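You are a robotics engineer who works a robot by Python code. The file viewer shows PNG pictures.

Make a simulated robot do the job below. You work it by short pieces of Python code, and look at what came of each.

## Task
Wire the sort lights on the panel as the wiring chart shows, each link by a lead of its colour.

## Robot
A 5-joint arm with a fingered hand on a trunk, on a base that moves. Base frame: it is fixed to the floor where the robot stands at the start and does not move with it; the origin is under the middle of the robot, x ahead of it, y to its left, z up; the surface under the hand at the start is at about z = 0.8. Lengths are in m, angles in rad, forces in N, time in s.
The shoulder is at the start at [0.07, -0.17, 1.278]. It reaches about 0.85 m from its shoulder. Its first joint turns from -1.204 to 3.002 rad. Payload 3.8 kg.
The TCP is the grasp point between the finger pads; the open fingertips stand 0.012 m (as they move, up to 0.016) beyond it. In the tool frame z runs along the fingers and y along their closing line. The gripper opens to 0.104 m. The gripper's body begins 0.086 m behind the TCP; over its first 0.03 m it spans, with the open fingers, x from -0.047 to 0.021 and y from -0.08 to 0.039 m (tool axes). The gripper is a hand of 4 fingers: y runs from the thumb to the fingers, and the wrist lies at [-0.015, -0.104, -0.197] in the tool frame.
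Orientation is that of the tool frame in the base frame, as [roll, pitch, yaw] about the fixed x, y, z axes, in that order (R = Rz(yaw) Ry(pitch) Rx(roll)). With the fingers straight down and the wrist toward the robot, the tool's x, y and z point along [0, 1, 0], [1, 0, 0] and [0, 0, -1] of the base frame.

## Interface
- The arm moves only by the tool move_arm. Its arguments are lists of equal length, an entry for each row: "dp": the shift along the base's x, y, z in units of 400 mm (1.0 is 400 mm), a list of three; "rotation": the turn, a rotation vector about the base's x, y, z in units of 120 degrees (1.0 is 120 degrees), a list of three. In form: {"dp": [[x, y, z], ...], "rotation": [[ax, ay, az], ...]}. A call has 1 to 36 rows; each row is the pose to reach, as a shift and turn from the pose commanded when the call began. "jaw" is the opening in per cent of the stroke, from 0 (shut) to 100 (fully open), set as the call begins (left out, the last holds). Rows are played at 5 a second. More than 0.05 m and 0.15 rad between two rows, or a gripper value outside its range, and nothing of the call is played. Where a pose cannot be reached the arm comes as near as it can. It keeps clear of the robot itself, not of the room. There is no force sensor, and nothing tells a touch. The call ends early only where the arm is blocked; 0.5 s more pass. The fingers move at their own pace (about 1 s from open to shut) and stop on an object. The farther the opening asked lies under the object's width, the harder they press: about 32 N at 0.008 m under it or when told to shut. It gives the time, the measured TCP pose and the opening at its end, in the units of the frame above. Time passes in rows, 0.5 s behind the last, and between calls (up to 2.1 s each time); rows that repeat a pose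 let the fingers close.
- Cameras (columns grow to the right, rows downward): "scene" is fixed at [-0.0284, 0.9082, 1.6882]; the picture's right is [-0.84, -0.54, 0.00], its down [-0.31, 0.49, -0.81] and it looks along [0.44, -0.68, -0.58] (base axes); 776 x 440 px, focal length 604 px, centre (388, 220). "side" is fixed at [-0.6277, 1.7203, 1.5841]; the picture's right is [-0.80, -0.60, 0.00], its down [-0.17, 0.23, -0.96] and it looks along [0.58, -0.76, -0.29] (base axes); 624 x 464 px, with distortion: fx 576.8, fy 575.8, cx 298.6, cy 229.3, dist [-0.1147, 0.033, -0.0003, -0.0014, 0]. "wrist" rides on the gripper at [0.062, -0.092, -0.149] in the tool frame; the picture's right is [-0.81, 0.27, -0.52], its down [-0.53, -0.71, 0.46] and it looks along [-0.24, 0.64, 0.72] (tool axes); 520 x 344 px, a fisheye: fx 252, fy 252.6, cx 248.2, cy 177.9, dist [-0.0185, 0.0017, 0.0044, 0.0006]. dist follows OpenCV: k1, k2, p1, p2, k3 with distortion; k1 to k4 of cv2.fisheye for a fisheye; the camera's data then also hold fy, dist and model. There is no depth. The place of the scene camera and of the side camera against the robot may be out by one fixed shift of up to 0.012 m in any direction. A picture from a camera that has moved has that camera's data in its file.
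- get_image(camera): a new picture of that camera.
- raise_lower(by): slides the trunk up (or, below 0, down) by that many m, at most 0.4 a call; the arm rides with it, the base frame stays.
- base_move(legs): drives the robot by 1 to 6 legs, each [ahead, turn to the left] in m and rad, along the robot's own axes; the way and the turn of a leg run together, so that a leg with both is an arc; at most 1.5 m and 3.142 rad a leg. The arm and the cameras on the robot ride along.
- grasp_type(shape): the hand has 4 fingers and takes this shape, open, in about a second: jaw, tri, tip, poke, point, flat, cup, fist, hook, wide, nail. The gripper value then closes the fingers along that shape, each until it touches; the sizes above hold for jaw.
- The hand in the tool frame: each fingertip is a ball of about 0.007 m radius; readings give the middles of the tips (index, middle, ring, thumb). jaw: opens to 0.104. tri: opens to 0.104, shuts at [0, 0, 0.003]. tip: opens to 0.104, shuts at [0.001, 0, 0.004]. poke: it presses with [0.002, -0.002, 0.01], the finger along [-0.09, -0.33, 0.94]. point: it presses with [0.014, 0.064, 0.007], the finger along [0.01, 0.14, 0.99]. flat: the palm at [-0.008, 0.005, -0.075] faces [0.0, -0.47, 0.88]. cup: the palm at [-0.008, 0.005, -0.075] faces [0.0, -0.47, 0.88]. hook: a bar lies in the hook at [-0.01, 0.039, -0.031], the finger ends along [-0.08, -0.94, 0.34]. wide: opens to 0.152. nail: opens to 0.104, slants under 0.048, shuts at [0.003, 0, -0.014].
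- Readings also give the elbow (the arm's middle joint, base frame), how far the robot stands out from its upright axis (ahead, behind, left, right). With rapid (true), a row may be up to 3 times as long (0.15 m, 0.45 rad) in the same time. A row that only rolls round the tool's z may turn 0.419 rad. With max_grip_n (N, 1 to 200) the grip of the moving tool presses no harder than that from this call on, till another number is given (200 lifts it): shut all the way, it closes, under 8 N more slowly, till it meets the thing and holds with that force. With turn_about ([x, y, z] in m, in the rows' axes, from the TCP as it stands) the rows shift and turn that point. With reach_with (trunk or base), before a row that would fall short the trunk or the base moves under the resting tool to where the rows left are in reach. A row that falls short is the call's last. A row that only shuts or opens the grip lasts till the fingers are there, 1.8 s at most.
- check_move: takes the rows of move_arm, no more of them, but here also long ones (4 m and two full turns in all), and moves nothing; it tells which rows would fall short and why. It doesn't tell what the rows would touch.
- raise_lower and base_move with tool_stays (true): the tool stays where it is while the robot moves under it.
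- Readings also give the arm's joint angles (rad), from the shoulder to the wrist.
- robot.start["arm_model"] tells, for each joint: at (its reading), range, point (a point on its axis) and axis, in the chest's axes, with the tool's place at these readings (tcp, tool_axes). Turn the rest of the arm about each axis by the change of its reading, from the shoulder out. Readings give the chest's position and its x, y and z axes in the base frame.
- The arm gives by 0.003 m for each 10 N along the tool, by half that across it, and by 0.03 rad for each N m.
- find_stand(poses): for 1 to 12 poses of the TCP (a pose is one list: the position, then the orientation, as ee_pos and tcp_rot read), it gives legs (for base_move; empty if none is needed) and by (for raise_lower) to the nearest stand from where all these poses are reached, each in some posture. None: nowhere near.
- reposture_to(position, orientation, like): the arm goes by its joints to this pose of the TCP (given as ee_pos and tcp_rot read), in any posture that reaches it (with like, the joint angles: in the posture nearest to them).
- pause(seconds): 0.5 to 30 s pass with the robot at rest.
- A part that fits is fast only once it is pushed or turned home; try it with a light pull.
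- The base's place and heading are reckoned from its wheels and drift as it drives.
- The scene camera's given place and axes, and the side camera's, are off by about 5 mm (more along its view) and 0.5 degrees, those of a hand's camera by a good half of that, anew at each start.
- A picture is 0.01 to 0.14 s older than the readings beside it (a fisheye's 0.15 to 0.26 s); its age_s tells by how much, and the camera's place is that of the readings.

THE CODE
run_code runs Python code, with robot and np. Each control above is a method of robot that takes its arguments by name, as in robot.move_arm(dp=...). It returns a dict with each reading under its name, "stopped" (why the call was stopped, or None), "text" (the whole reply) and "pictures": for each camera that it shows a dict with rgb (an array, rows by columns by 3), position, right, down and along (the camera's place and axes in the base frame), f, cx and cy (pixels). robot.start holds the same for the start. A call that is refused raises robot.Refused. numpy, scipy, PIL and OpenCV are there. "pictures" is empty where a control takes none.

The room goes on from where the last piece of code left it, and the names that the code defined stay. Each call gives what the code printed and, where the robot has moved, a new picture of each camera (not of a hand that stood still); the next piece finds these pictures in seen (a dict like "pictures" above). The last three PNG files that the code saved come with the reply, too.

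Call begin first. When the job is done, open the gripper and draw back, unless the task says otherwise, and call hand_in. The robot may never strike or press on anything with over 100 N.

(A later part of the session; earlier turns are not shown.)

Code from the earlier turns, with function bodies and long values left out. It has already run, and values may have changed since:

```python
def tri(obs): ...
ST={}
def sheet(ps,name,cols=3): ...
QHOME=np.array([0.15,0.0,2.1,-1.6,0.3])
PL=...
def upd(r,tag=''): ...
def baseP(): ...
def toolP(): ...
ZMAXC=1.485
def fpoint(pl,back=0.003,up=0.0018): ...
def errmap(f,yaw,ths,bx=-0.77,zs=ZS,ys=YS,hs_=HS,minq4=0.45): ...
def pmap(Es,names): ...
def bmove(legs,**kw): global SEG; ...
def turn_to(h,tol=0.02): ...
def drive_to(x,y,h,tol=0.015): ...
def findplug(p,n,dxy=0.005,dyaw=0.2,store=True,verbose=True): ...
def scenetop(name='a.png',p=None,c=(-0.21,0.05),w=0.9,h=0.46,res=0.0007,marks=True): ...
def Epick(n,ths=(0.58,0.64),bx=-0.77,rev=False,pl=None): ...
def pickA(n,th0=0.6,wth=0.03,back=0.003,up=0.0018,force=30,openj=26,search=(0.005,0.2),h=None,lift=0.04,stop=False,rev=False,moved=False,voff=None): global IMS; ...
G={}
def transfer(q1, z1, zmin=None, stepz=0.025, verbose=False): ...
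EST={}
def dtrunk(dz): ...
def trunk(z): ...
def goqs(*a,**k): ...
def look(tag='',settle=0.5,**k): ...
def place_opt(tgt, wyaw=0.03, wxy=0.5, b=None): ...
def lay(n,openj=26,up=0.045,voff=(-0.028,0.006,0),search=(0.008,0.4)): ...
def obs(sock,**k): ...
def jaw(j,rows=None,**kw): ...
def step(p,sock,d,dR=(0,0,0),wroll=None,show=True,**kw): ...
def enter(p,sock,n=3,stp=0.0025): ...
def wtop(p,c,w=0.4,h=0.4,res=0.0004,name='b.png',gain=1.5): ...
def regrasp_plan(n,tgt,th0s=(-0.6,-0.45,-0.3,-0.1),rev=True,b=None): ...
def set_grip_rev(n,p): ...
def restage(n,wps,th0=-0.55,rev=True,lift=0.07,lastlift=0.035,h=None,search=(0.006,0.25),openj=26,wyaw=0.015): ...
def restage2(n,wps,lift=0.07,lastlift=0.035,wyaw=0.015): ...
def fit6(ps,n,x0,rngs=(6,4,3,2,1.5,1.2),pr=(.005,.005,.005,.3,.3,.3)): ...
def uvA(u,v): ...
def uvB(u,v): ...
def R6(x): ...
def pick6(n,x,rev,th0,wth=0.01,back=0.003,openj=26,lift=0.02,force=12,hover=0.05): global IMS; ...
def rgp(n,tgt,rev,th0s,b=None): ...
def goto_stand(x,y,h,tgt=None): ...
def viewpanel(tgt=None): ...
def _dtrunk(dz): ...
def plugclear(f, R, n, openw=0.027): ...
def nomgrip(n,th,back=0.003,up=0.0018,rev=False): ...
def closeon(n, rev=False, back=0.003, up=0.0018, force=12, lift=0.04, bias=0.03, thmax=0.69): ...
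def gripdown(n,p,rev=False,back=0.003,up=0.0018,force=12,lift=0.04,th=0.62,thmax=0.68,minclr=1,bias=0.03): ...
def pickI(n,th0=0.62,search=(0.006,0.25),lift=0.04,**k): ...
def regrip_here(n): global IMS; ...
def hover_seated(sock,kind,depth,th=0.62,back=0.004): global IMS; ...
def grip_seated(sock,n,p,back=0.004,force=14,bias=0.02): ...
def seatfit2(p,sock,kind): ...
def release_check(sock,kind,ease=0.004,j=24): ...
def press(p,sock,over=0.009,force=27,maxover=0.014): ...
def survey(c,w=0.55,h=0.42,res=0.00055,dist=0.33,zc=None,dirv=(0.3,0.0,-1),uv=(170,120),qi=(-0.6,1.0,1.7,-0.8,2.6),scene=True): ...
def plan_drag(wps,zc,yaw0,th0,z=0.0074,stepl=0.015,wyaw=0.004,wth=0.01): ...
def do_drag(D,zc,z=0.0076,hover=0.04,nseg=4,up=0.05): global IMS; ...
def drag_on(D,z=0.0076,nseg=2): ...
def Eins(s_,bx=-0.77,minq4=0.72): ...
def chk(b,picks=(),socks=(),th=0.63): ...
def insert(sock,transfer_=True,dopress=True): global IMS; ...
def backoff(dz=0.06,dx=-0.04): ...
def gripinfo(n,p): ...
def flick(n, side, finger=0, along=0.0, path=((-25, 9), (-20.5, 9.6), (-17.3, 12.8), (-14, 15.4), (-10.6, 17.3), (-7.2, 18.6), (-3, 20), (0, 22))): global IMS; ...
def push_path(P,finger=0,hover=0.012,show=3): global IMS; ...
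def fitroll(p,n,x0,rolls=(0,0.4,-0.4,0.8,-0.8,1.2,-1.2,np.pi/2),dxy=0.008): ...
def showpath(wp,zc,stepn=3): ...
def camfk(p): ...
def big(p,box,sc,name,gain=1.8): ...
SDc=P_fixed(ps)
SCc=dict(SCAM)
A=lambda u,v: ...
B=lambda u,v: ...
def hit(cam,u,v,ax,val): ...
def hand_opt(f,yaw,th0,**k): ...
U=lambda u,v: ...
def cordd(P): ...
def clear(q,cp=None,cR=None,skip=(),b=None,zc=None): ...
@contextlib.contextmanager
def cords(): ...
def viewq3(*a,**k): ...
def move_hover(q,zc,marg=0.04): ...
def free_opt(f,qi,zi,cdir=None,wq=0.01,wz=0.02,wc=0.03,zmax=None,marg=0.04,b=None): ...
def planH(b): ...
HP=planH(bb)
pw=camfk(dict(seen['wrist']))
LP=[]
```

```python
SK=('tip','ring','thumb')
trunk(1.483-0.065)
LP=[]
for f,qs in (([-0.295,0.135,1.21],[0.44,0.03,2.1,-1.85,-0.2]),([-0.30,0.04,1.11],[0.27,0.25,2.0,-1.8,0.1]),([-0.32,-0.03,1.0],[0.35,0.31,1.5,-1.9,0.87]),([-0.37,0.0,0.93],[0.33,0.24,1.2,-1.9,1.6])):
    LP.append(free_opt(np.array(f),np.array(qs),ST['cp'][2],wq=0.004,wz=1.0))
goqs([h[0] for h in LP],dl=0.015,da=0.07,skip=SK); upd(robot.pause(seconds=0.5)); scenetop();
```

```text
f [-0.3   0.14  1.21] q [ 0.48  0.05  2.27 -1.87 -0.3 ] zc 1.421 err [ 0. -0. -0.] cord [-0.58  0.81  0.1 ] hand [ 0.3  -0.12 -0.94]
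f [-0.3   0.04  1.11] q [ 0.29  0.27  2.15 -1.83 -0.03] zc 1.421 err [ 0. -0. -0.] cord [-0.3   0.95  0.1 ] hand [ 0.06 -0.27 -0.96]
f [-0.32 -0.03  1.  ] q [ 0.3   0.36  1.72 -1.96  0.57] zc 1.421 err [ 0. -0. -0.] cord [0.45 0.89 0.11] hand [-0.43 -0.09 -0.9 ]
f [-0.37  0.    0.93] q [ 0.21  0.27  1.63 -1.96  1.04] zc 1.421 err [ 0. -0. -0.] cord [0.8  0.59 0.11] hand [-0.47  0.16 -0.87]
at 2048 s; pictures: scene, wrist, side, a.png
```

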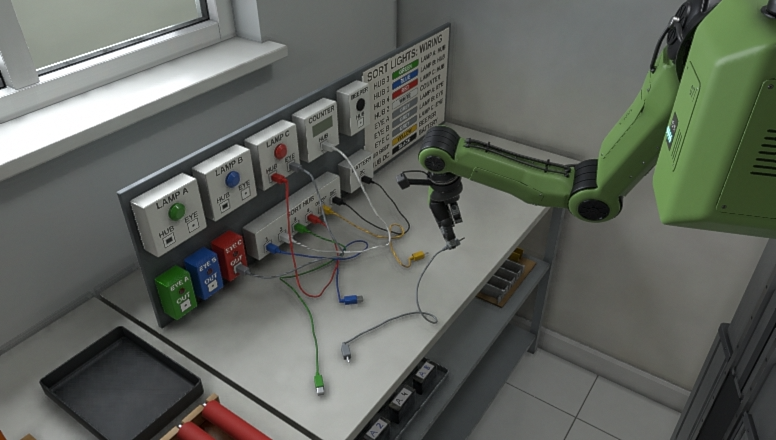

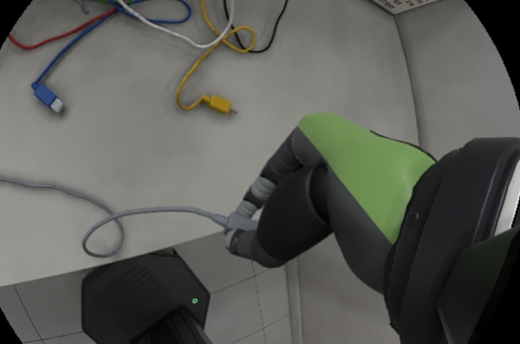

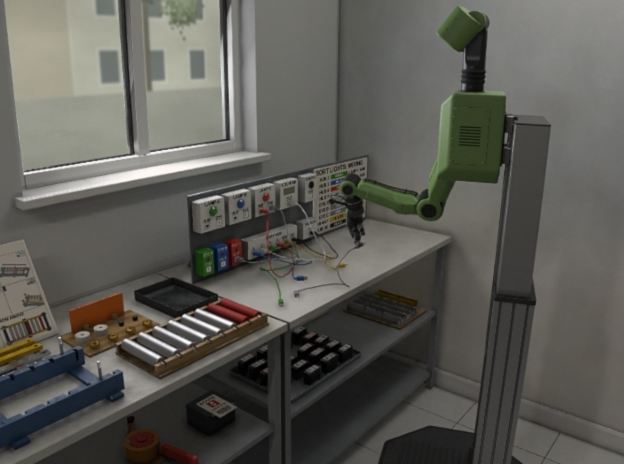

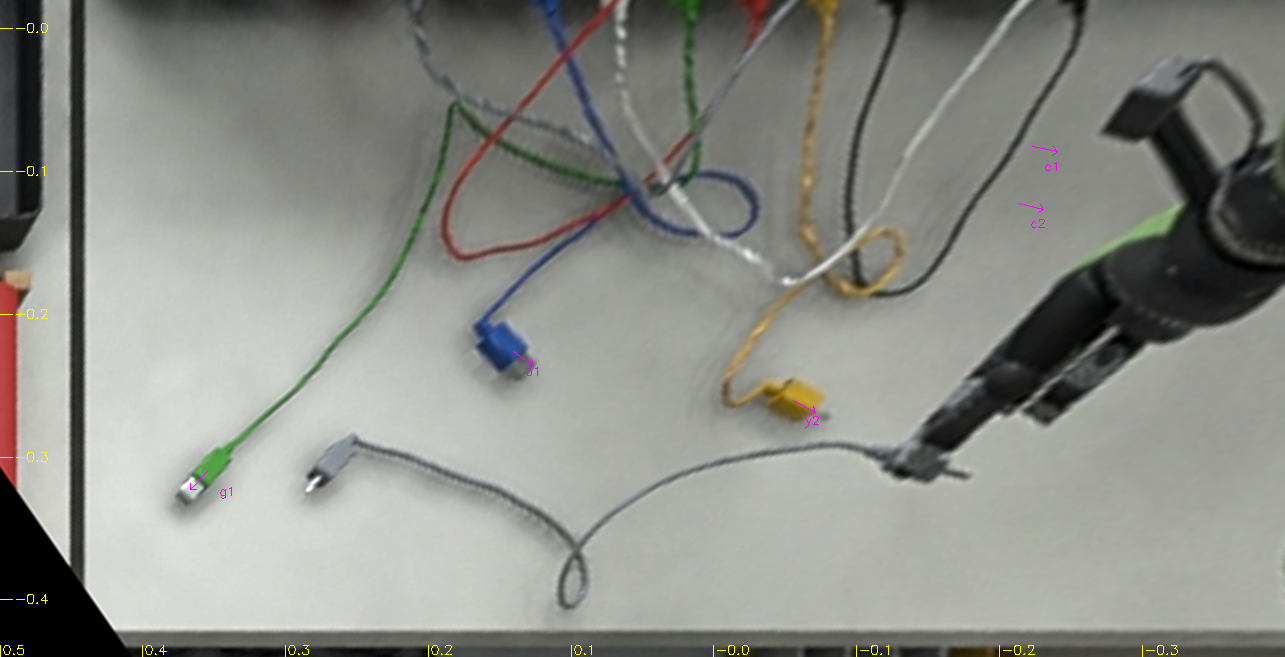

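```python
PL['c1']=[-0.303,0.267,2.45]
for t in ([-0.34,0.0,-1.6],[-0.32,0.03,-1.0],[-0.31,0.04,-0.5],[-0.31,0.04,-0.1]):
    g=place_opt(t,wyaw=0.012,wxy=0.3)
print(G['R'].round(2))
```

```text
place q [ 0.21  0.38  2.35 -1.96  0.08] zc 1.099 err [ 0.4 -1.8  0. ] dyaw 0.24 th -0.32 roll 0.00 want th -0.38
place q [-0.06  0.24  1.94 -1.18 -0.23] zc 1.277 err [ 0. -0.  0.] dyaw 0.00 th -0.38 roll -0.00 want th -0.38
place q [-0.01  0.14  1.3  -0.55 -0.46] zc 1.440 err [-0.4  0.9 -0. ] dyaw -0.33 th -0.44 roll 0.01 want th -0.38
place q [-0.53  1.4   2.33 -0.4   0.33] zc 1.090 err [-18.  -22.6   0. ] dyaw -0.02 th -0.80 roll -0.21 want th -0.38
[[-0.93 -0.   -0.37]
 [-0.    1.   -0.  ]
 [ 0.37 -0.   -0.93]]
at 2048 s; pictures: none, as the robot has not moved
```

```python
pmap([Epick('c2',pl=[-0.32,0.03,-0.85]),Epick('c2',pl=[-0.31,0.04,-0.4]),Epick('c1'),Eins('EB'),Eins('LB_E')],['c2 -.85','c2 -.4','c1','EB','LB_E'])
b=baseP()
for h_ in (0.6,0.8,1.0):
    for t in ([-0.31,0.04,-0.4],[-0.31,0.04,-0.1]): g=place_opt(t,wyaw=0.012,wxy=0.3,b=(b[0],b[1],h_))
```

```text
c2 -.85                           | c2 -.4                            | c1                                | EB                                | LB_E                             
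 -0.4 ................................. | .............................655. | ................................. | ................................. | .................................
 -0.3 ................................. | ............................5432. | ................................. | ................................. | .................................
 -0.2 ................................. | ..........................532100. | ................................. | ................................. | .................................
 -0.1 ............................666.. | ........................630000012 | ................................. | ................................. | .................................
 -0.0 .........................4210014. | .......................5000000024 | ................................. | ................................. | .................................
  0.1 .......................620000000. | ......................2000000025. | ................................. | ................................. | .................................
  0.2 ......................5000000014. | .....................3000000013.. | ................................. | .............................654. | ..........................554....
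  0.3 .....................4000000126.. | ....................40000000026.. | ................................. | ...........................64211. | ........................54211....
  0.4 ......................5200024.... | ...................500000000146.. | ................................. | .........................6420014. | ......................6420000....
  0.5 .........................1.6..... | ..................602221100036... | ................................. | ........................5200024.. | .....................52000233....
  0.6 ................................. | ....................55444413566.. | ....................66.4444...... | .......................3000024... | ...................63000235......
  0.7 ................63.23456......... | ...................43322223345... | ..................5553300201..... | .....................51000024.... | ..................41002355.......
  0.8 ..............52002356........... | ..................211111223345... | ................62200000013...... | ....................30000134..... | .................3001356.........
  0.9 ...........653101356............. | .................000001111234.... | ..............431000010011....... | ..................610000135...... | ...............510135............
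  1.0 ........654.11135................ | ...............20000112212344.... | .............3000000000001....... | .................400000236....... | ..............40035..............
  1.1 ......5432..235.................. | .............20000122222233...... | ...........63000000000001........ | ...............630000235......... | ............63025................
  1.2 .....32111.46.................... | ..........53100122333332233...... | ..........50000000000002......... | ..............51000135........... | ...........5103..................
  1.3 .....1013.6...................... | .......64311012344444433333...... | ........630000000000002.......... | .............3001345............. | ..........3025...................
  1.4 .....235......................... | ....6542111234556655543333....... | .......400000000000013........... | ............20135................ | ........6204.....................
  1.5 ....556.......................... | ..54211023466.....665444......... | ......3000000011102345........... | ...........1146.................. | .......6125......................
  1.6 ................................. | ..2101346..........65544......... | .....200000012333345............. | ..........146.................... | .......14........................
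place q [-0.2   0.36  1.39 -0.48 -0.17] zc 1.440 err [-0.9  0.7 -0. ] dyaw -0.35 th -0.46 roll -0.00 want th -0.38
place q [-0.74  1.4   2.12 -0.4   0.55] zc 1.203 err [-4.3 -4.8  0. ] dyaw -0.12 th -0.53 roll -0.07 want th -0.38
place q [-0.82  1.22  1.92 -0.41  0.69] zc 1.290 err [-0. -0.  0.] dyaw 0.00 th -0.38 roll -0.00 want th -0.38
place q [-0.88  1.32  1.82 -0.1   0.57] zc 1.291 err [-0. -0.  0.] dyaw -0.00 th -0.38 roll -0.00 want th -0.38
place q [-0.65  0.74  1.37 -0.08  0.35] zc 1.433 err [ 0.  0. -0.] dyaw 0.00 th -0.38 roll 0.00 want th -0.38
place q [-0.84  0.98  1.5   0.08  0.38] zc 1.378 err [-0. -0.  0.] dyaw -0.00 th -0.38 roll -0.00 want th -0.38
at 2048 s; pictures: none, as the robot has not moved
```

```python
g=place_opt([-0.33,0.0,-1.3],wyaw=0.012,wxy=0.3); transfer(g['q'],g['zc']+0.11)
for h_,t in ((0.55,[-0.32,0.0,-0.9]),(0.72,[-0.31,0.01,-0.7]),(0.88,[-0.31,0.04,-0.3])):
    turn_to(h_,0.04); EST.clear(); g=place_opt(t,wyaw=0.012,wxy=0.3); transfer(g['q'],min(ZMAXC,g['zc']+0.09))
print(ST['r']['grip_width']); scenetop();
```

```text
place q [ 0.25  0.37  2.34 -1.96 -0.03] zc 1.087 err [ 0.  -0.2  0. ] dyaw 0.03 th -0.37 roll -0.00 want th -0.38
place q [-0.2   0.38  1.41 -0.54 -0.02] zc 1.440 err [-0.1  0.1 -0. ] dyaw -0.03 th -0.39 roll -0.00 want th -0.38
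place q [-0.35  0.53  1.41 -0.42  0.15] zc 1.440 err [-0.4  0.1 -0. ] dyaw -0.09 th -0.40 roll -0.00 want th -0.38
place q [-0.81  1.07  1.74 -0.21  0.53] zc 1.337 err [-0. -0.  0.] dyaw -0.00 th -0.38 roll -0.00 want th -0.38
0.0107
at 2104 s; pictures: scene, wrist, side, a.png
```

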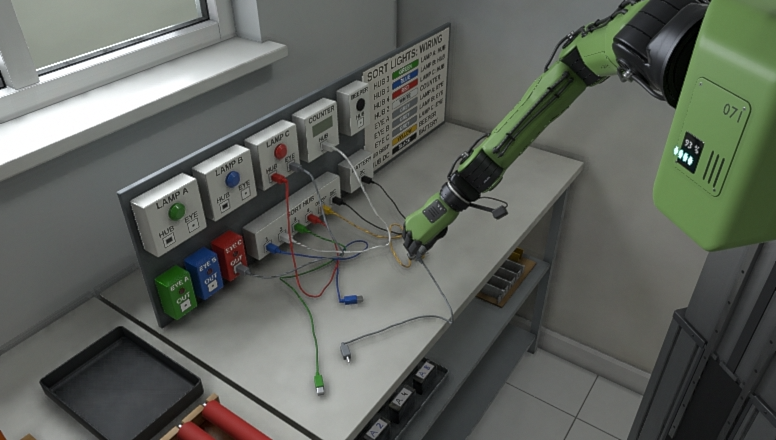

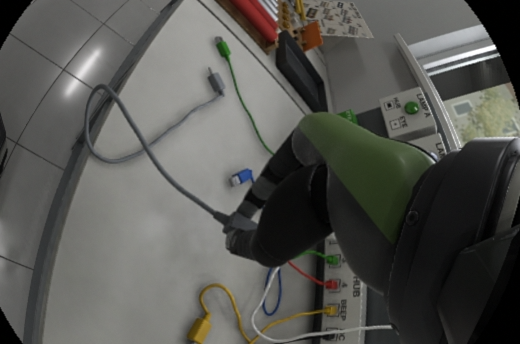

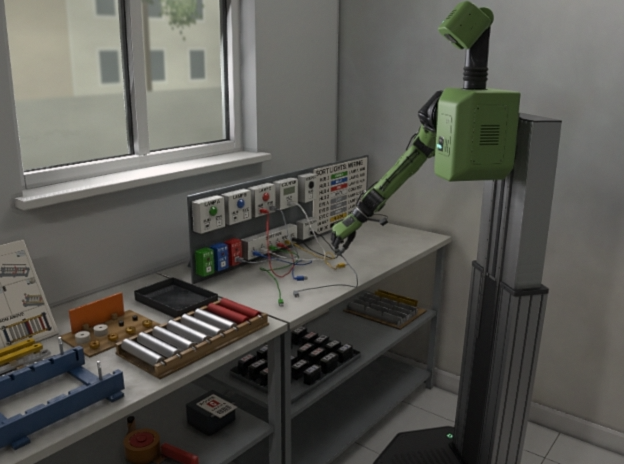

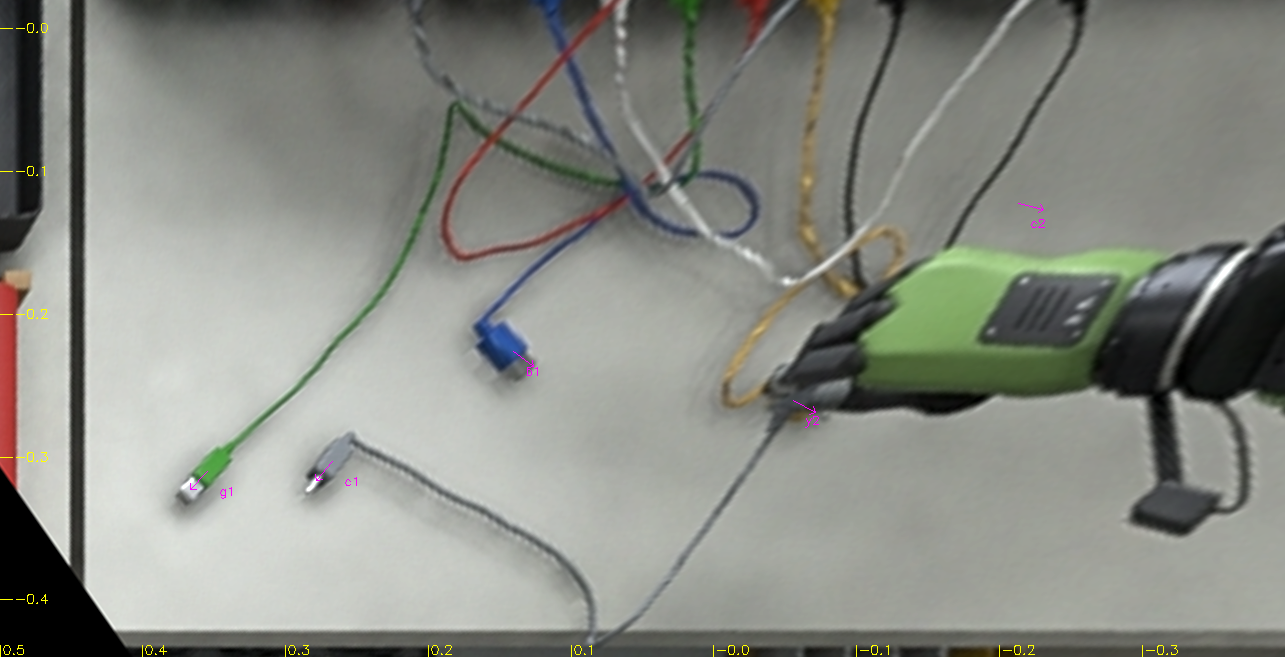

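```python
g=place_opt([-0.285,0.05,-0.3],wyaw=0.012,wxy=0.3); transfer(g['q'],g['zc']+0.025); p=look(); scenetop();
```

```text
place q [-0.82  1.19  1.75 -0.23  0.65] zc 1.312 err [-0. -0.  0.] dyaw -0.00 th -0.38 roll -0.00 want th -0.38
loc n=8 med=0.05 max=0.07 dcam [-1.   2.5 -0.7] seg [-0.7792 -0.0335  0.0046]
at 2112 s; pictures: scene, wrist, side, a.png
```

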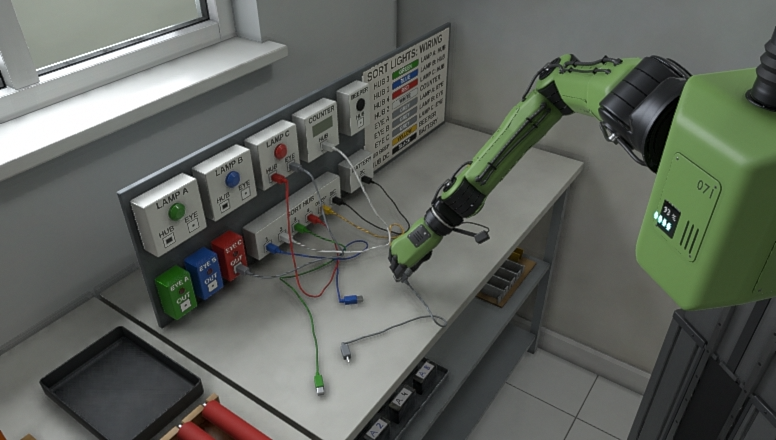

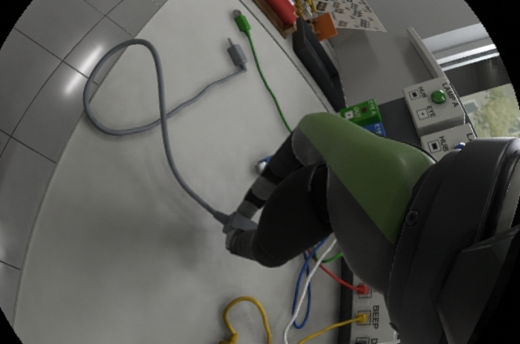

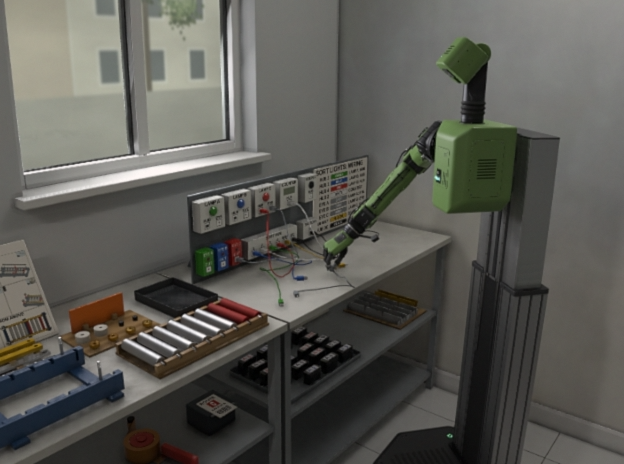

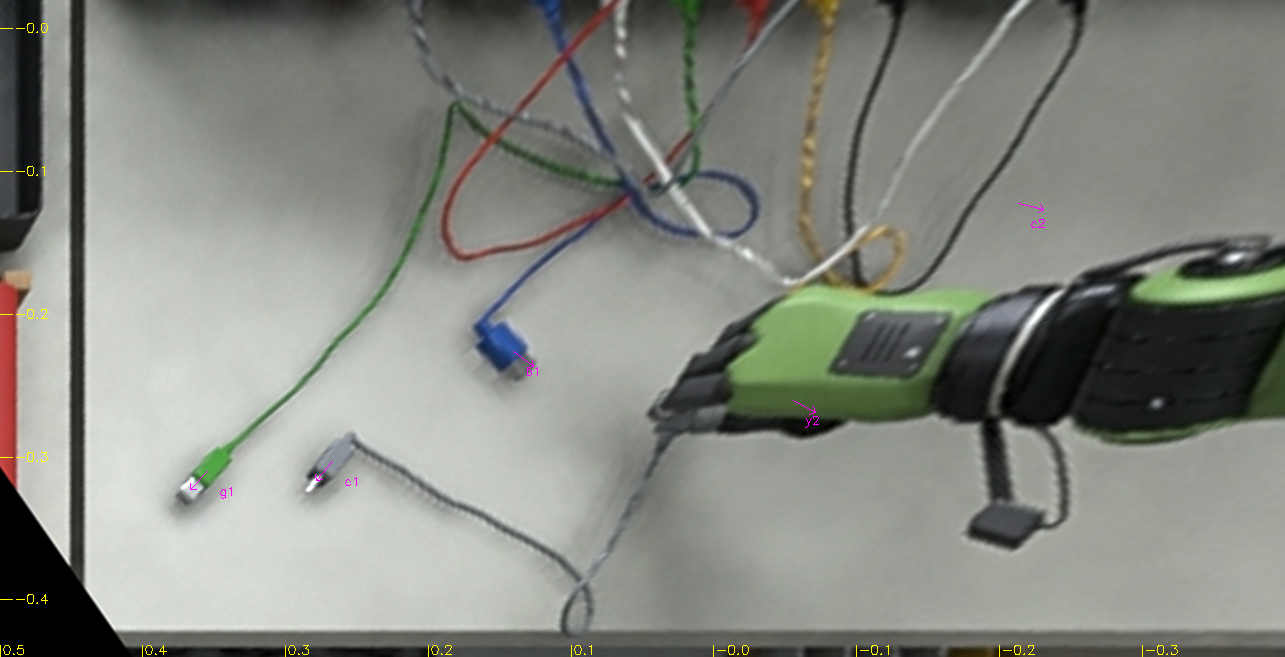

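```python
IMS=[]; p=lay('c2',search=(0.012,0.7)); sheet(IMS,'b.png',1)
dtrunk(0.06); scenetop();
```

```text
loc n=8 med=0.04 max=0.11 dcam [-0.2  0.5 -0. ] seg [-0.7793 -0.0336  0.0049]
c2 [-0.2783  0.0499 -1.0284] moved [  8.   -2.  -41.8] score 8.6 q 0.41
at 2120 s; pictures: scene, wrist, side, b.png, a.png
```

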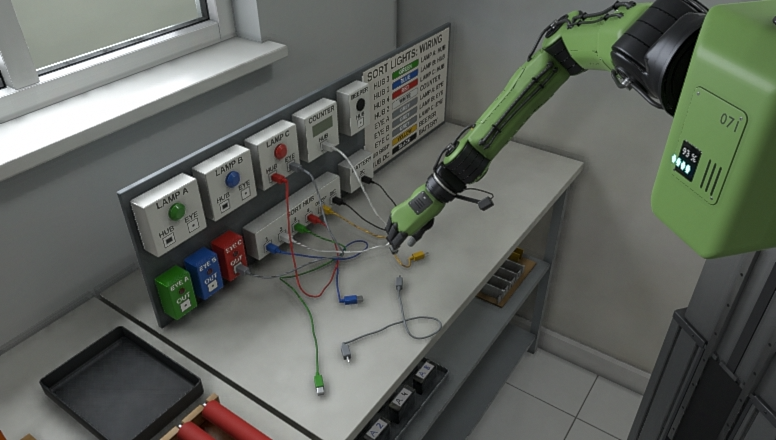

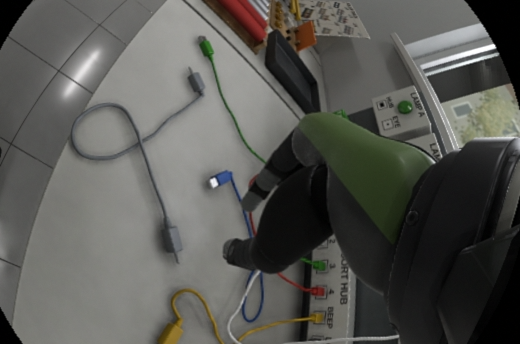

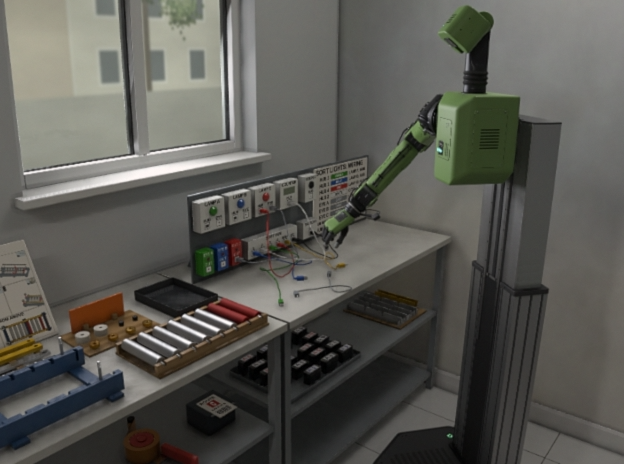

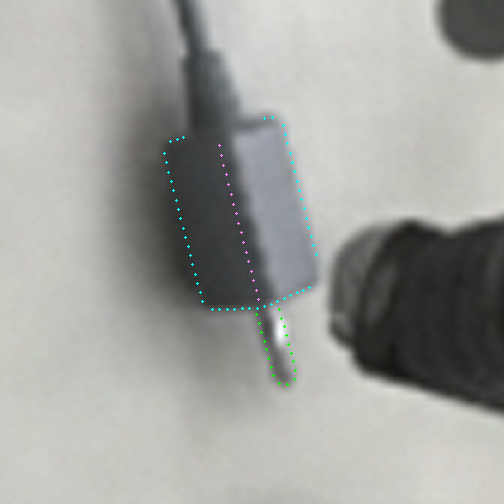

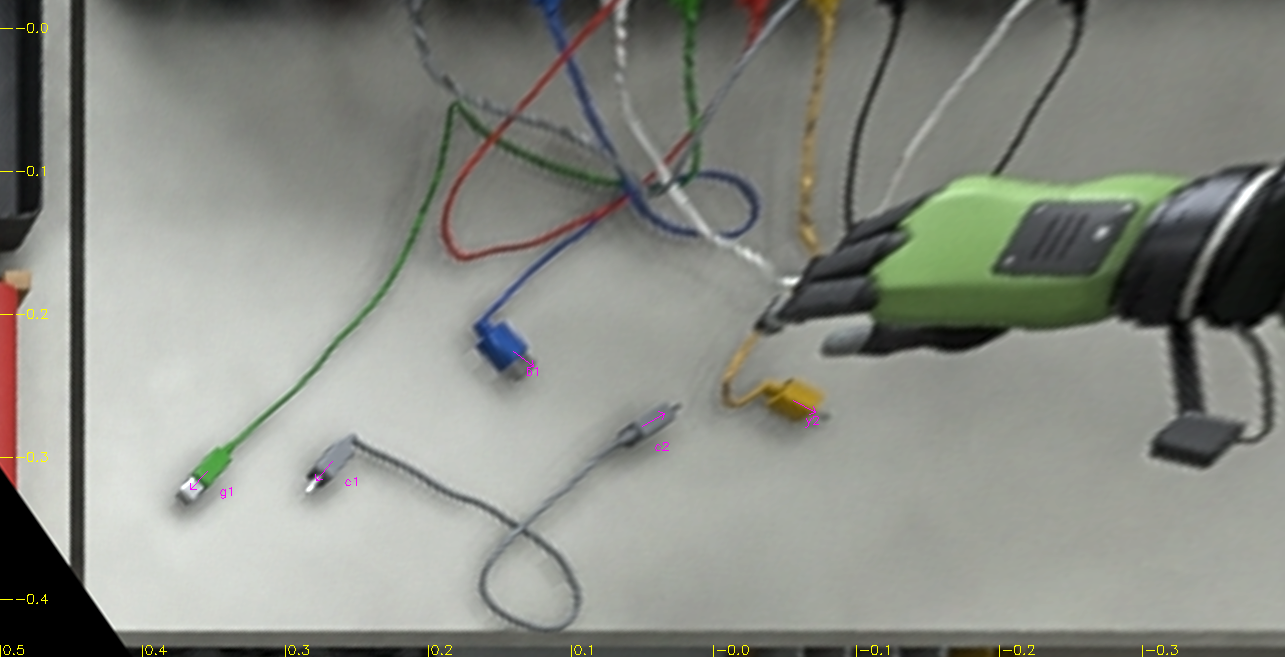

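```python
pmap([Epick('c2',bx=bx) for bx in (-0.72,-0.77,-0.82,-0.87)],['-.72','-.77','-.82','-.87'])
```

```text
-.72                              | -.77                              | -.82                              | -.87                             
 -0.0 ..........................64345.. | ................................. | ................................. | .................................
  0.1 ........................63000002. | .........................64345... | ................................. | .................................
  0.2 .......................410000001. | .......................63100001.. | ........................65445.... | .................................
  0.3 .......................200000256. | ......................410000001.. | ......................64200002... | ........................6556.....
  0.4 .........................12246... | .......................3000235... | .....................410000022... | .....................64200004....
  0.5 ................................. | .........................346..... | ......................400124..... | .....................10000112....
  0.6 ................6441............. | ................66............... | ................................. | .....................400256......
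  0.7 ..............653002356.......... | ..............64320.............. | ..............654................ | .......................6.........
  0.8 ...........6..311245............. | ...........6542001346............ | ...........6543100............... | ............6555.................
  0.9 ........6545..1245............... | .........543200235............... | ..........4321002456............. | ...........43110.................
  1.0 ........321...46................. | ........32111246................. | .........31001346................ | ..........3110235................
  1.1 .......201...6................... | ........111346................... | .........111356.................. | .........111345..................
  1.2 .......123....................... | .......22346..................... | ........33456.................... | .........3346....................
  1.3 ......545........................ | .......456....................... | ........56....................... | .........56......................
  1.4 .....6........................... | ................................. | ................................. | .................................
at 2120 s; pictures: none, as the robot has not moved
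```

```python
for b in ((-0.78,0.16,0.4),(-0.78,0.22,0.32),(-0.78,0.26,0.25)):
    print(b); o=rgp('y2',[-0.31,-0.09,2.45],True,(-0.5,-0.35),b=b); print(plugclear(o[0][0]['f'],o[0][0]['R'],'y2'))
pmap([Epick('y2',pl=[-0.31,-0.09,2.4]),Epick('y2',pl=[-0.31,-0.09,2.7]),Eins('BPR')],['y2 2.4','y2 2.7','BPR'])
```

```text
(-0.78, 0.16, 0.4)
rev pick  q [ 0.04  0.65  2.15 -1.96  0.86] zc 1.164 err [ 0.  -0.1  0. ] dyaw 0.00 th -0.25 roll 0.00
       place q [ 0.42  0.37  0.6  -1.67  2.21] zc 1.440 err [ 0.8  0.3 -0.1] dyaw 0.10 th -0.24 roll -0.02
rev pick  q [ 0.04  0.65  2.15 -1.96  0.86] zc 1.164 err [ 0. -0.  0.] dyaw 0.00 th -0.25 roll 0.00
       place q [ 0.42  0.37  0.6  -1.67  2.21] zc 1.440 err [ 0.8  0.3 -0.1] dyaw 0.10 th -0.24 roll -0.02
[(32, 'table')]
(-0.78, 0.22, 0.32)
rev pick  q [ 0.1   0.68  2.1  -1.96  0.71] zc 1.147 err [-0. -0.  0.] dyaw 0.00 th -0.35 roll 0.00
       place q [ 0.5   0.43  0.56 -1.73  2.04] zc 1.403 err [0.2 0.2 0. ] dyaw 0.09 th -0.33 roll -0.01
rev pick  q [ 0.1   0.68  2.1  -1.96  0.71] zc 1.147 err [-0. -0.  0.] dyaw 0.00 th -0.35 roll 0.00
       place q [ 0.5   0.43  0.56 -1.73  2.04] zc 1.403 err [0.2 0.2 0. ] dyaw 0.09 th -0.33 roll -0.01
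[(33, 'table')]
(-0.78, 0.26, 0.25)
rev pick  q [ 0.18  0.68  2.06 -1.96  0.58] zc 1.126 err [-0. -0.  0.] dyaw 0.00 th -0.39 roll 0.00
       place q [ 0.57  0.48  0.58 -1.85  1.95] zc 1.357 err [0.1 0.  0. ] dyaw 0.03 th -0.38 roll -0.00
rev pick  q [ 0.1   0.67  2.01 -1.83  0.65] zc 1.165 err [-0. -0.  0.] dyaw 0.00 th -0.35 roll 0.00
       place q [ 0.56  0.47  0.59 -1.82  1.98] zc 1.367 err [0.1 0.  0. ] dyaw 0.02 th -0.35 roll -0.00
[(32, 'table')]
      y2 2.4                            | y2 2.7                            | BPR                              
  0.2 ................................. | ................................. | ................654..............
  0.3 ................................. | ................................. | ..............64321..............
  0.4 ................................. | ................................. | .............5200003.............
  0.5 ................................. | ................................. | ...........630001325.............
  0.6 ...........66442322.............. | ................................. | ..........40001246...............
  0.7 ........54310010211.............. | ..............6556............... | ........62001345.................
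  0.8 .......32001010001............... | .........656454443............... | .......4000356...................
  0.9 .....6100000000102............... | ........423223333................ | ......30025......................
  1.0 ...62000000000002................ | ......5212134344................. | ....52024........................
  1.1 ..52000000000001................. | ...6320010221233................. | ...4014..........................
  1.2 .40000000000002.................. | ..4300000112212.................. | .62026...........................
  1.3 10000000000002................... | 62100000001111................... | 5014.............................
  1.4 0000000000023.................... | 2000000000001.................... | 026..............................
  1.5 0000122222346.................... | 000000000000..................... | 4................................
  1.6 00133444346...................... | 000000000013..................... | .................................
at 2120 s; pictures: none, as the robot has not moved
```

```python
p=goto_stand(-0.78,0.21,0.33)
p=restage('y2',[[-0.30,-0.08,-2.9],[-0.31,-0.09,2.3]],th0=-0.35,lift=0.05,lastlift=0.03)
```

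```text
path [(0.1, 'tip'), (0.073, 'tip')] ends (0.079, 'tip') (0.261, 'tip')
base [-0.7825  0.2097  0.3313] t 2128.5
view q [ 0.09  0.59  1.75 -1.49  0.67] tcp [-0.204 -0.055  0.984] cam [-0.255  0.066  1.115] pix [152.  91.] [(0.171, 'tip'), (0.049, 'tip'), (0.592, 'upper')]
  path [(0.166, 'tip'), (0.049, 'tip')] ends (0.134, 'tip') (0.049, 'tip')
loc n=16 med=0.08 max=0.24 dcam [-0.4 -4.   0.9] seg [-0.7797 -0.0369  0.0036]
base [-0.7824  0.2064  0.3305]
pick y2 q [ 0.1   0.67  2.11 -1.96  0.73] zc 1.148 err [-0. -0.  0.] dyaw 0.00 th -0.32 roll 0.00
  path [(0.196, 'tip'), (0.075, 'tip')] ends (0.049, 'tip') (0.157, 'tip')
loc n=7 med=0.05 max=0.07 dcam [0.6 0.2 0.5] seg [-0.7795 -0.0368  0.0036]
y2 [-0.2608 -0.0551 -2.0447] moved [-0.2  0.3  1.1] score 10.5 q 0.64
replan q [ 0.08  0.66  2.1  -1.92  0.73] zc 1.156 err [-0. -0.  0.] dyaw 0.00 th -0.32 roll 0.00
clear [(33, 'table')]
  align d [-1.8 -0.5  0. ] dR [3. 6. 2.] dz 0.0 left [-1.  8. -0.]
  align d [0.1 1.3 0.4] dR [0. 0. 0.] dz 0.0 left [ 0. -3.  0.]
err(along,left,up) [ 1.2  0.3 20.9] dyaw 0.001 th -0.32 roll 0.003
y2 [-0.2611 -0.0553 -2.0979] moved [-0.3 -0.1 -3. ] score 0.0 q 0.53
err(along,left,up) [ 0.3  0.2 -0.2] dyaw 0.001 th -0.32 roll 0.002
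grip 0.0115 [0.0009, 0.0116, 0.0046] [-0.0004, -0.0142, 0.0034]
grip 0.0111
place q [ 0.02  0.6   1.79 -1.96  1.4 ] zc 1.263 err [-0.8 -4.7 -0. ] dyaw 0.12 th -0.21 roll 0.07 want th -0.32
place q [ 0.53  0.42  0.48 -1.7   2.13] zc 1.412 err [ 0.5  0.5 -0. ] dyaw 0.17 th -0.29 roll -0.02 want th -0.32
localize: too few 0
localize: too few 0
localize: too few 0
localize: too few 0
y2 [-0.2988 -0.094   3.3234] moved [11.2 -3.8 48.7] score 6.7 q 0.42
at 2177 s; pictures: scene, wrist, side, b.png, a.png
```

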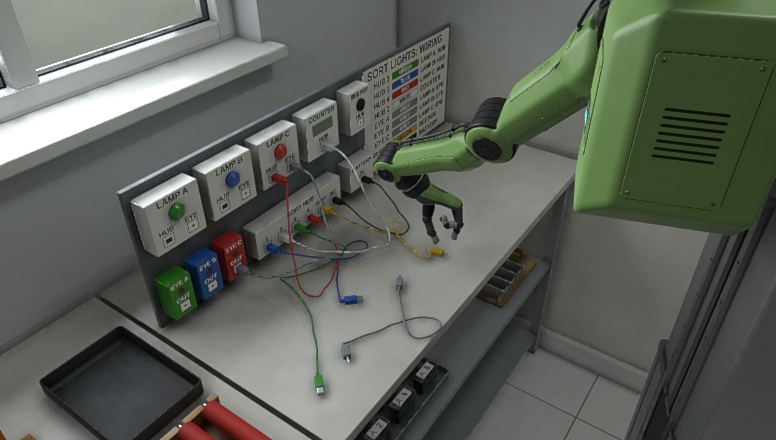

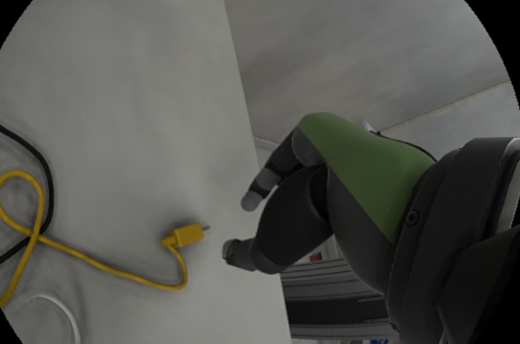

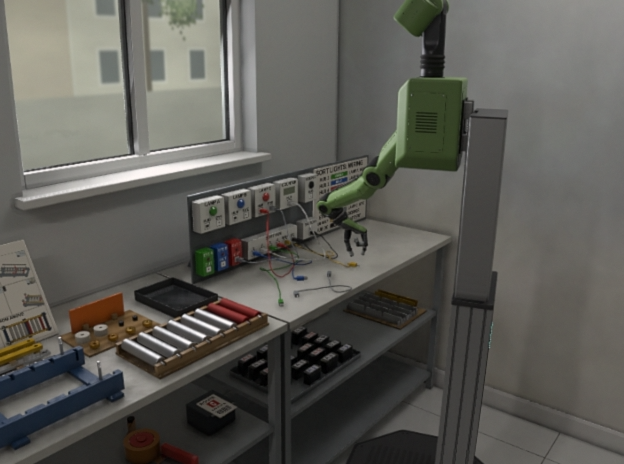

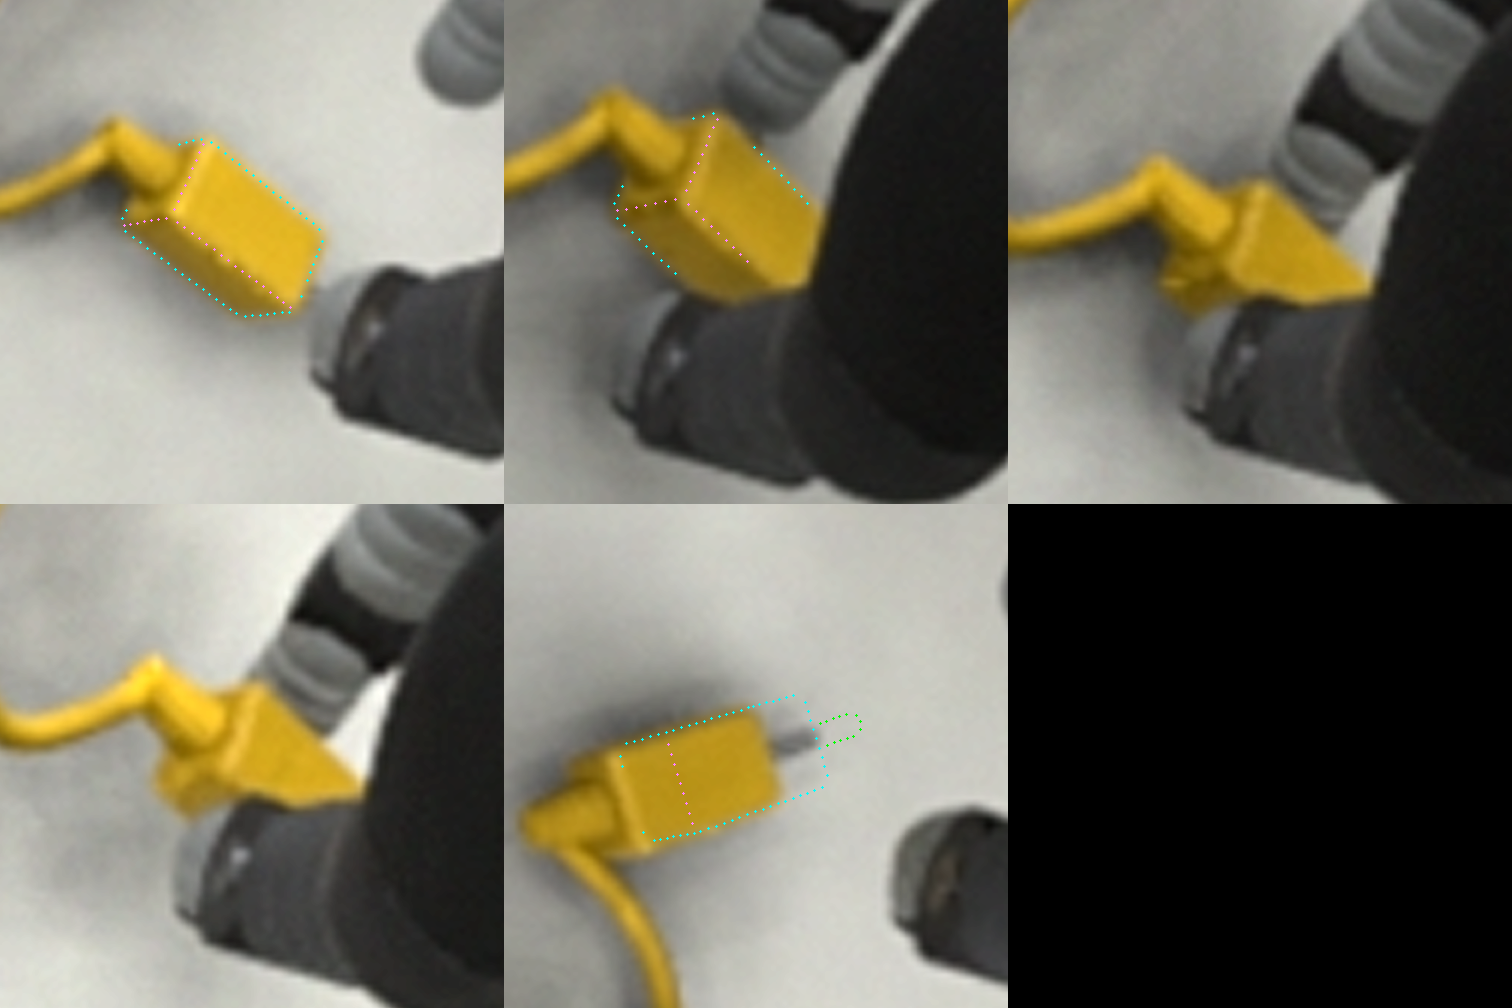

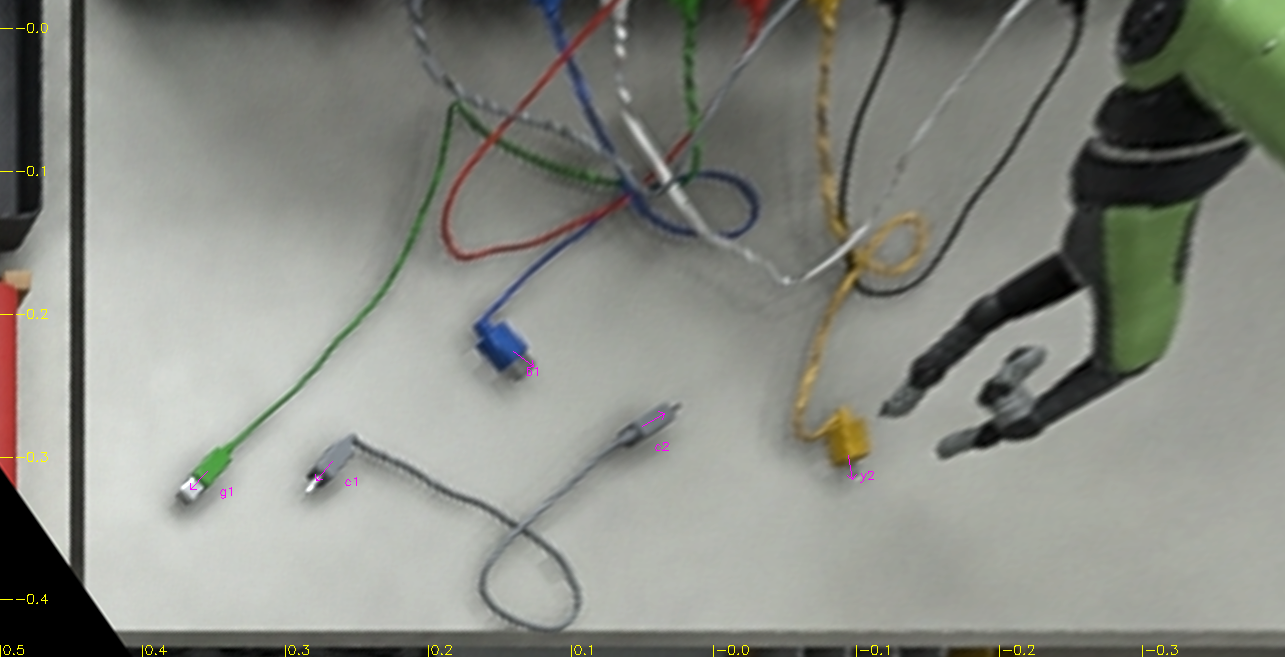

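```python
PL['y2']=[-0.29,-0.093,3.32]; im=findplug(p,'y2',0.005,0.2); sheet([im],'a.png',1)
HS2=np.arange(1.2,2.31,0.1)
for bx in (-0.77,-0.72):
    E=errmap(fpoint(PL['y2']),PL['y2'][2],(0.58,0.64),bx=bx,hs_=HS2); print(bx)
    for i,h_ in enumerate(HS2): print('%4.1f '%h_+''.join('%d'%np.ceil(e/0.04) if e<0.24 else '.' for e in E[i]))
```

```text
y2 [-0.2896 -0.0924  3.3274] moved [0.4 0.6 0.4] score 10.7 q 0.65
-0.77
 1.2 .................................
 1.3 .......5.........................
 1.4 ....65646........................
 1.5 ..6323446........................
 1.6 .300124456.6.....................
 1.7 1022123445.......................
 1.8 001012335........................
 1.9 00001123.........................
 2.0 0000011..........................
 2.1 10112............................
 2.2 34...............................
 2.3 .................................
-0.72
 1.2 .......66........................
 1.3 ......6..........................
 1.4 ...632...........................
 1.5 ..30445..........................
 1.6 44212356.........................
 1.7 200333455........................
 1.8 00123334556......................
 1.9 0010122344.......................
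 2.0 00000123.........................
 2.1 0000001..........................
 2.2 001121...........................
 2.3 34343............................
at 2177 s; pictures: a.png
```

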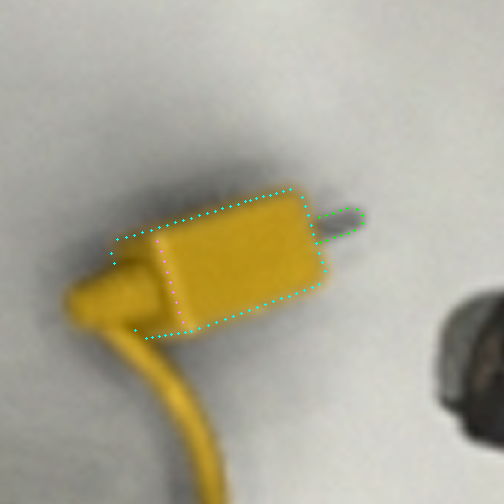

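```python
for y in (-0.29,-0.24):
    for h_ in (1.9,2.0): chk((-0.77,y,h_),['y2'],[])
    for h_ in (1.05,1.12,1.2,1.27): chk((-0.77,y,h_),[],['BPR'])
```

```text
stand [-0.77 -0.29  1.9 ]
   y2 q [-1.06  1.    0.81  1.26  1.45] zc 1.295 err [-0. -0.  0.] dyaw -0.00 th 0.63 roll 0.00 [(10, 'table')] [(0.032, 'palm2'), (0.079, 'fore'), (0.467, 'upper')]
stand [-0.77 -0.29  2.  ]
   y2 q [-1.04  0.9   0.65  1.36  1.43] zc 1.299 err [-0. -0.  0.] dyaw -0.00 th 0.63 roll 0.00 [(10, 'table')] [(0.032, 'palm2'), (0.079, 'fore'), (0.484, 'upper')]
stand [-0.77 -0.29  1.05]
   BPR q [ 0.29  0.79  1.56 -1.96  2.52] zc 1.352 err [ 0.3 -3.2  0. ] dyaw 0.06 th 0.59 roll 0.13
   BPR q [ 0.46  0.81  1.4  -1.96  2.36] zc 1.319 err [-0.8 -3.   0. ] dyaw 0.05 th 0.53 roll 0.12
stand [-0.77 -0.29  1.12]
   BPR q [ 0.22  0.83  1.51 -1.96  2.6 ] zc 1.368 err [ 0.2 -1.5  0. ] dyaw 0.03 th 0.61 roll 0.06
   BPR q [ 0.38  0.86  1.36 -1.96  2.44] zc 1.333 err [-0.2 -1.1  0. ] dyaw 0.02 th 0.54 roll 0.04
stand [-0.77 -0.29  1.2 ]
   BPR q [ 0.12  0.84  1.39 -1.87  2.72] zc 1.416 err [-0. -0.  0.] dyaw 0.00 th 0.63 roll 0.00
   BPR q [ 0.27  0.84  1.15 -1.77  2.58] zc 1.420 err [-0. -0.  0.] dyaw 0.00 th 0.55 roll 0.00
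stand [-0.77 -0.29  1.27]
   BPR q [ 0.06  0.8   1.19 -1.68  2.82] zc 1.485 err [ 0.   0.1 -0.1] dyaw -0.00 th 0.63 roll -0.00
   BPR q [ 0.23  0.81  0.93 -1.57  2.67] zc 1.485 err [ 0.1  0.2 -0.1] dyaw -0.00 th 0.55 roll -0.01
stand [-0.77 -0.24  1.9 ]
   y2 q [-1.1   0.93  0.77  1.31  1.37] zc 1.299 err [0. 0. 0.] dyaw -0.00 th 0.62 roll -0.00 [(11, 'table')] [(0.033, 'palm2'), (0.08, 'fore'), (0.492, 'upper')]
stand [-0.77 -0.24  2.  ]
   y2 q [-1.08  0.84  0.61  1.42  1.36] zc 1.298 err [-0.  0.  0.] dyaw -0.00 th 0.63 roll 0.00 [(10, 'table')] [(0.032, 'palm2'), (0.079, 'fore'), (0.51, 'upper')]
stand [-0.77 -0.24  1.05]
   BPR q [ 0.18  0.85  1.58 -1.96  2.58] zc 1.362 err [ 0.2 -0.9  0. ] dyaw 0.02 th 0.62 roll 0.03
   BPR q [ 0.35  0.87  1.42 -1.96  2.41] zc 1.330 err [-0.1 -0.6  0. ] dyaw 0.01 th 0.55 roll 0.02
stand [-0.77 -0.24  1.12]
   BPR q [ 0.08  0.84  1.45 -1.84  2.7 ] zc 1.419 err [-0. -0.  0.] dyaw 0.00 th 0.63 roll 0.00
   BPR q [ 0.22  0.83  1.22 -1.74  2.56] zc 1.425 err [-0. -0.  0.] dyaw 0.00 th 0.55 roll 0.00
stand [-0.77 -0.24  1.2 ]
   BPR q [-0.    0.81  1.26 -1.66  2.82] zc 1.485 err [ 0.1  0.3 -0.2] dyaw -0.00 th 0.64 roll -0.01
   BPR q [ 0.16  0.81  1.02 -1.57  2.66] zc 1.485 err [ 0.3  0.5 -0.4] dyaw -0.01 th 0.56 roll -0.02
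stand [-0.77 -0.24  1.27]
   BPR q [-0.06  0.83  1.21 -1.68  2.87] zc 1.485 err [ 0.6  2.1 -1.8] dyaw -0.01 th 0.67 roll -0.09
   BPR q [ 0.11  0.84  0.96 -1.58  2.72] zc 1.485 err [ 1.4  2.  -1.7] dyaw -0.02 th 0.59 roll -0.09
at 2177 s; pictures: none, as the robot has not moved
```

```python
dtrunk(min(0.03,ZMAXC-ST['cp'][2]))
move_hover(np.array(QHOME),1.45); drive_to(-0.77,-0.27,1.2); p=viewpanel([-0.03,-0.1,0.9])
move_hover(np.array(QHOME),1.45); turn_to(1.9); EST.clear()
p=pickA('y2',th0=0.63,stop=True,search=(0.012,0.25))
```

```text
path [(0.081, 'tip'), (0.041, 'cam')] ends (0.04, 'cam') (0.181, 'tip')
base [-0.7661 -0.2623  1.2078] t 2195.3
view q [-0.29  1.02  1.84 -1.4  -0.03] tcp [-0.085 -0.147  1.08 ] cam [-0.263 -0.133  1.131] pix [170. 110.] [(0.259, 'tip'), (0.051, 'tip'), (0.3, 'upper')]
  path [(0.191, 'tip'), (0.037, 'tip')] ends (0.304, 'ring') (0.051, 'tip')
loc n=21 med=0.07 max=0.13 dcam [ 1.8 -0.3 -0.6] seg [-0.7777 -0.0392  0.0078]
base [-0.7636 -0.2646  1.2119]
  path [(0.2, 'tip'), (0.041, 'tip')] ends (0.051, 'tip') (0.304, 'ring')
pick y2 q [-1.07  0.94  0.8   1.26  1.41] zc 1.307 err [-0. -0.  0.] dyaw -0.00 th 0.63 roll -0.00
  path [(0.037, 'tip'), (0.046, 'fore')] ends (0.439, 'upper') (0.046, 'fore')
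localize: too few 1
y2 [-0.2892 -0.0952  3.3196] moved [ 0.4 -2.9 -0.4] score 10.6 q 0.61
at 2216 s; pictures: scene, wrist, side, a.png
```

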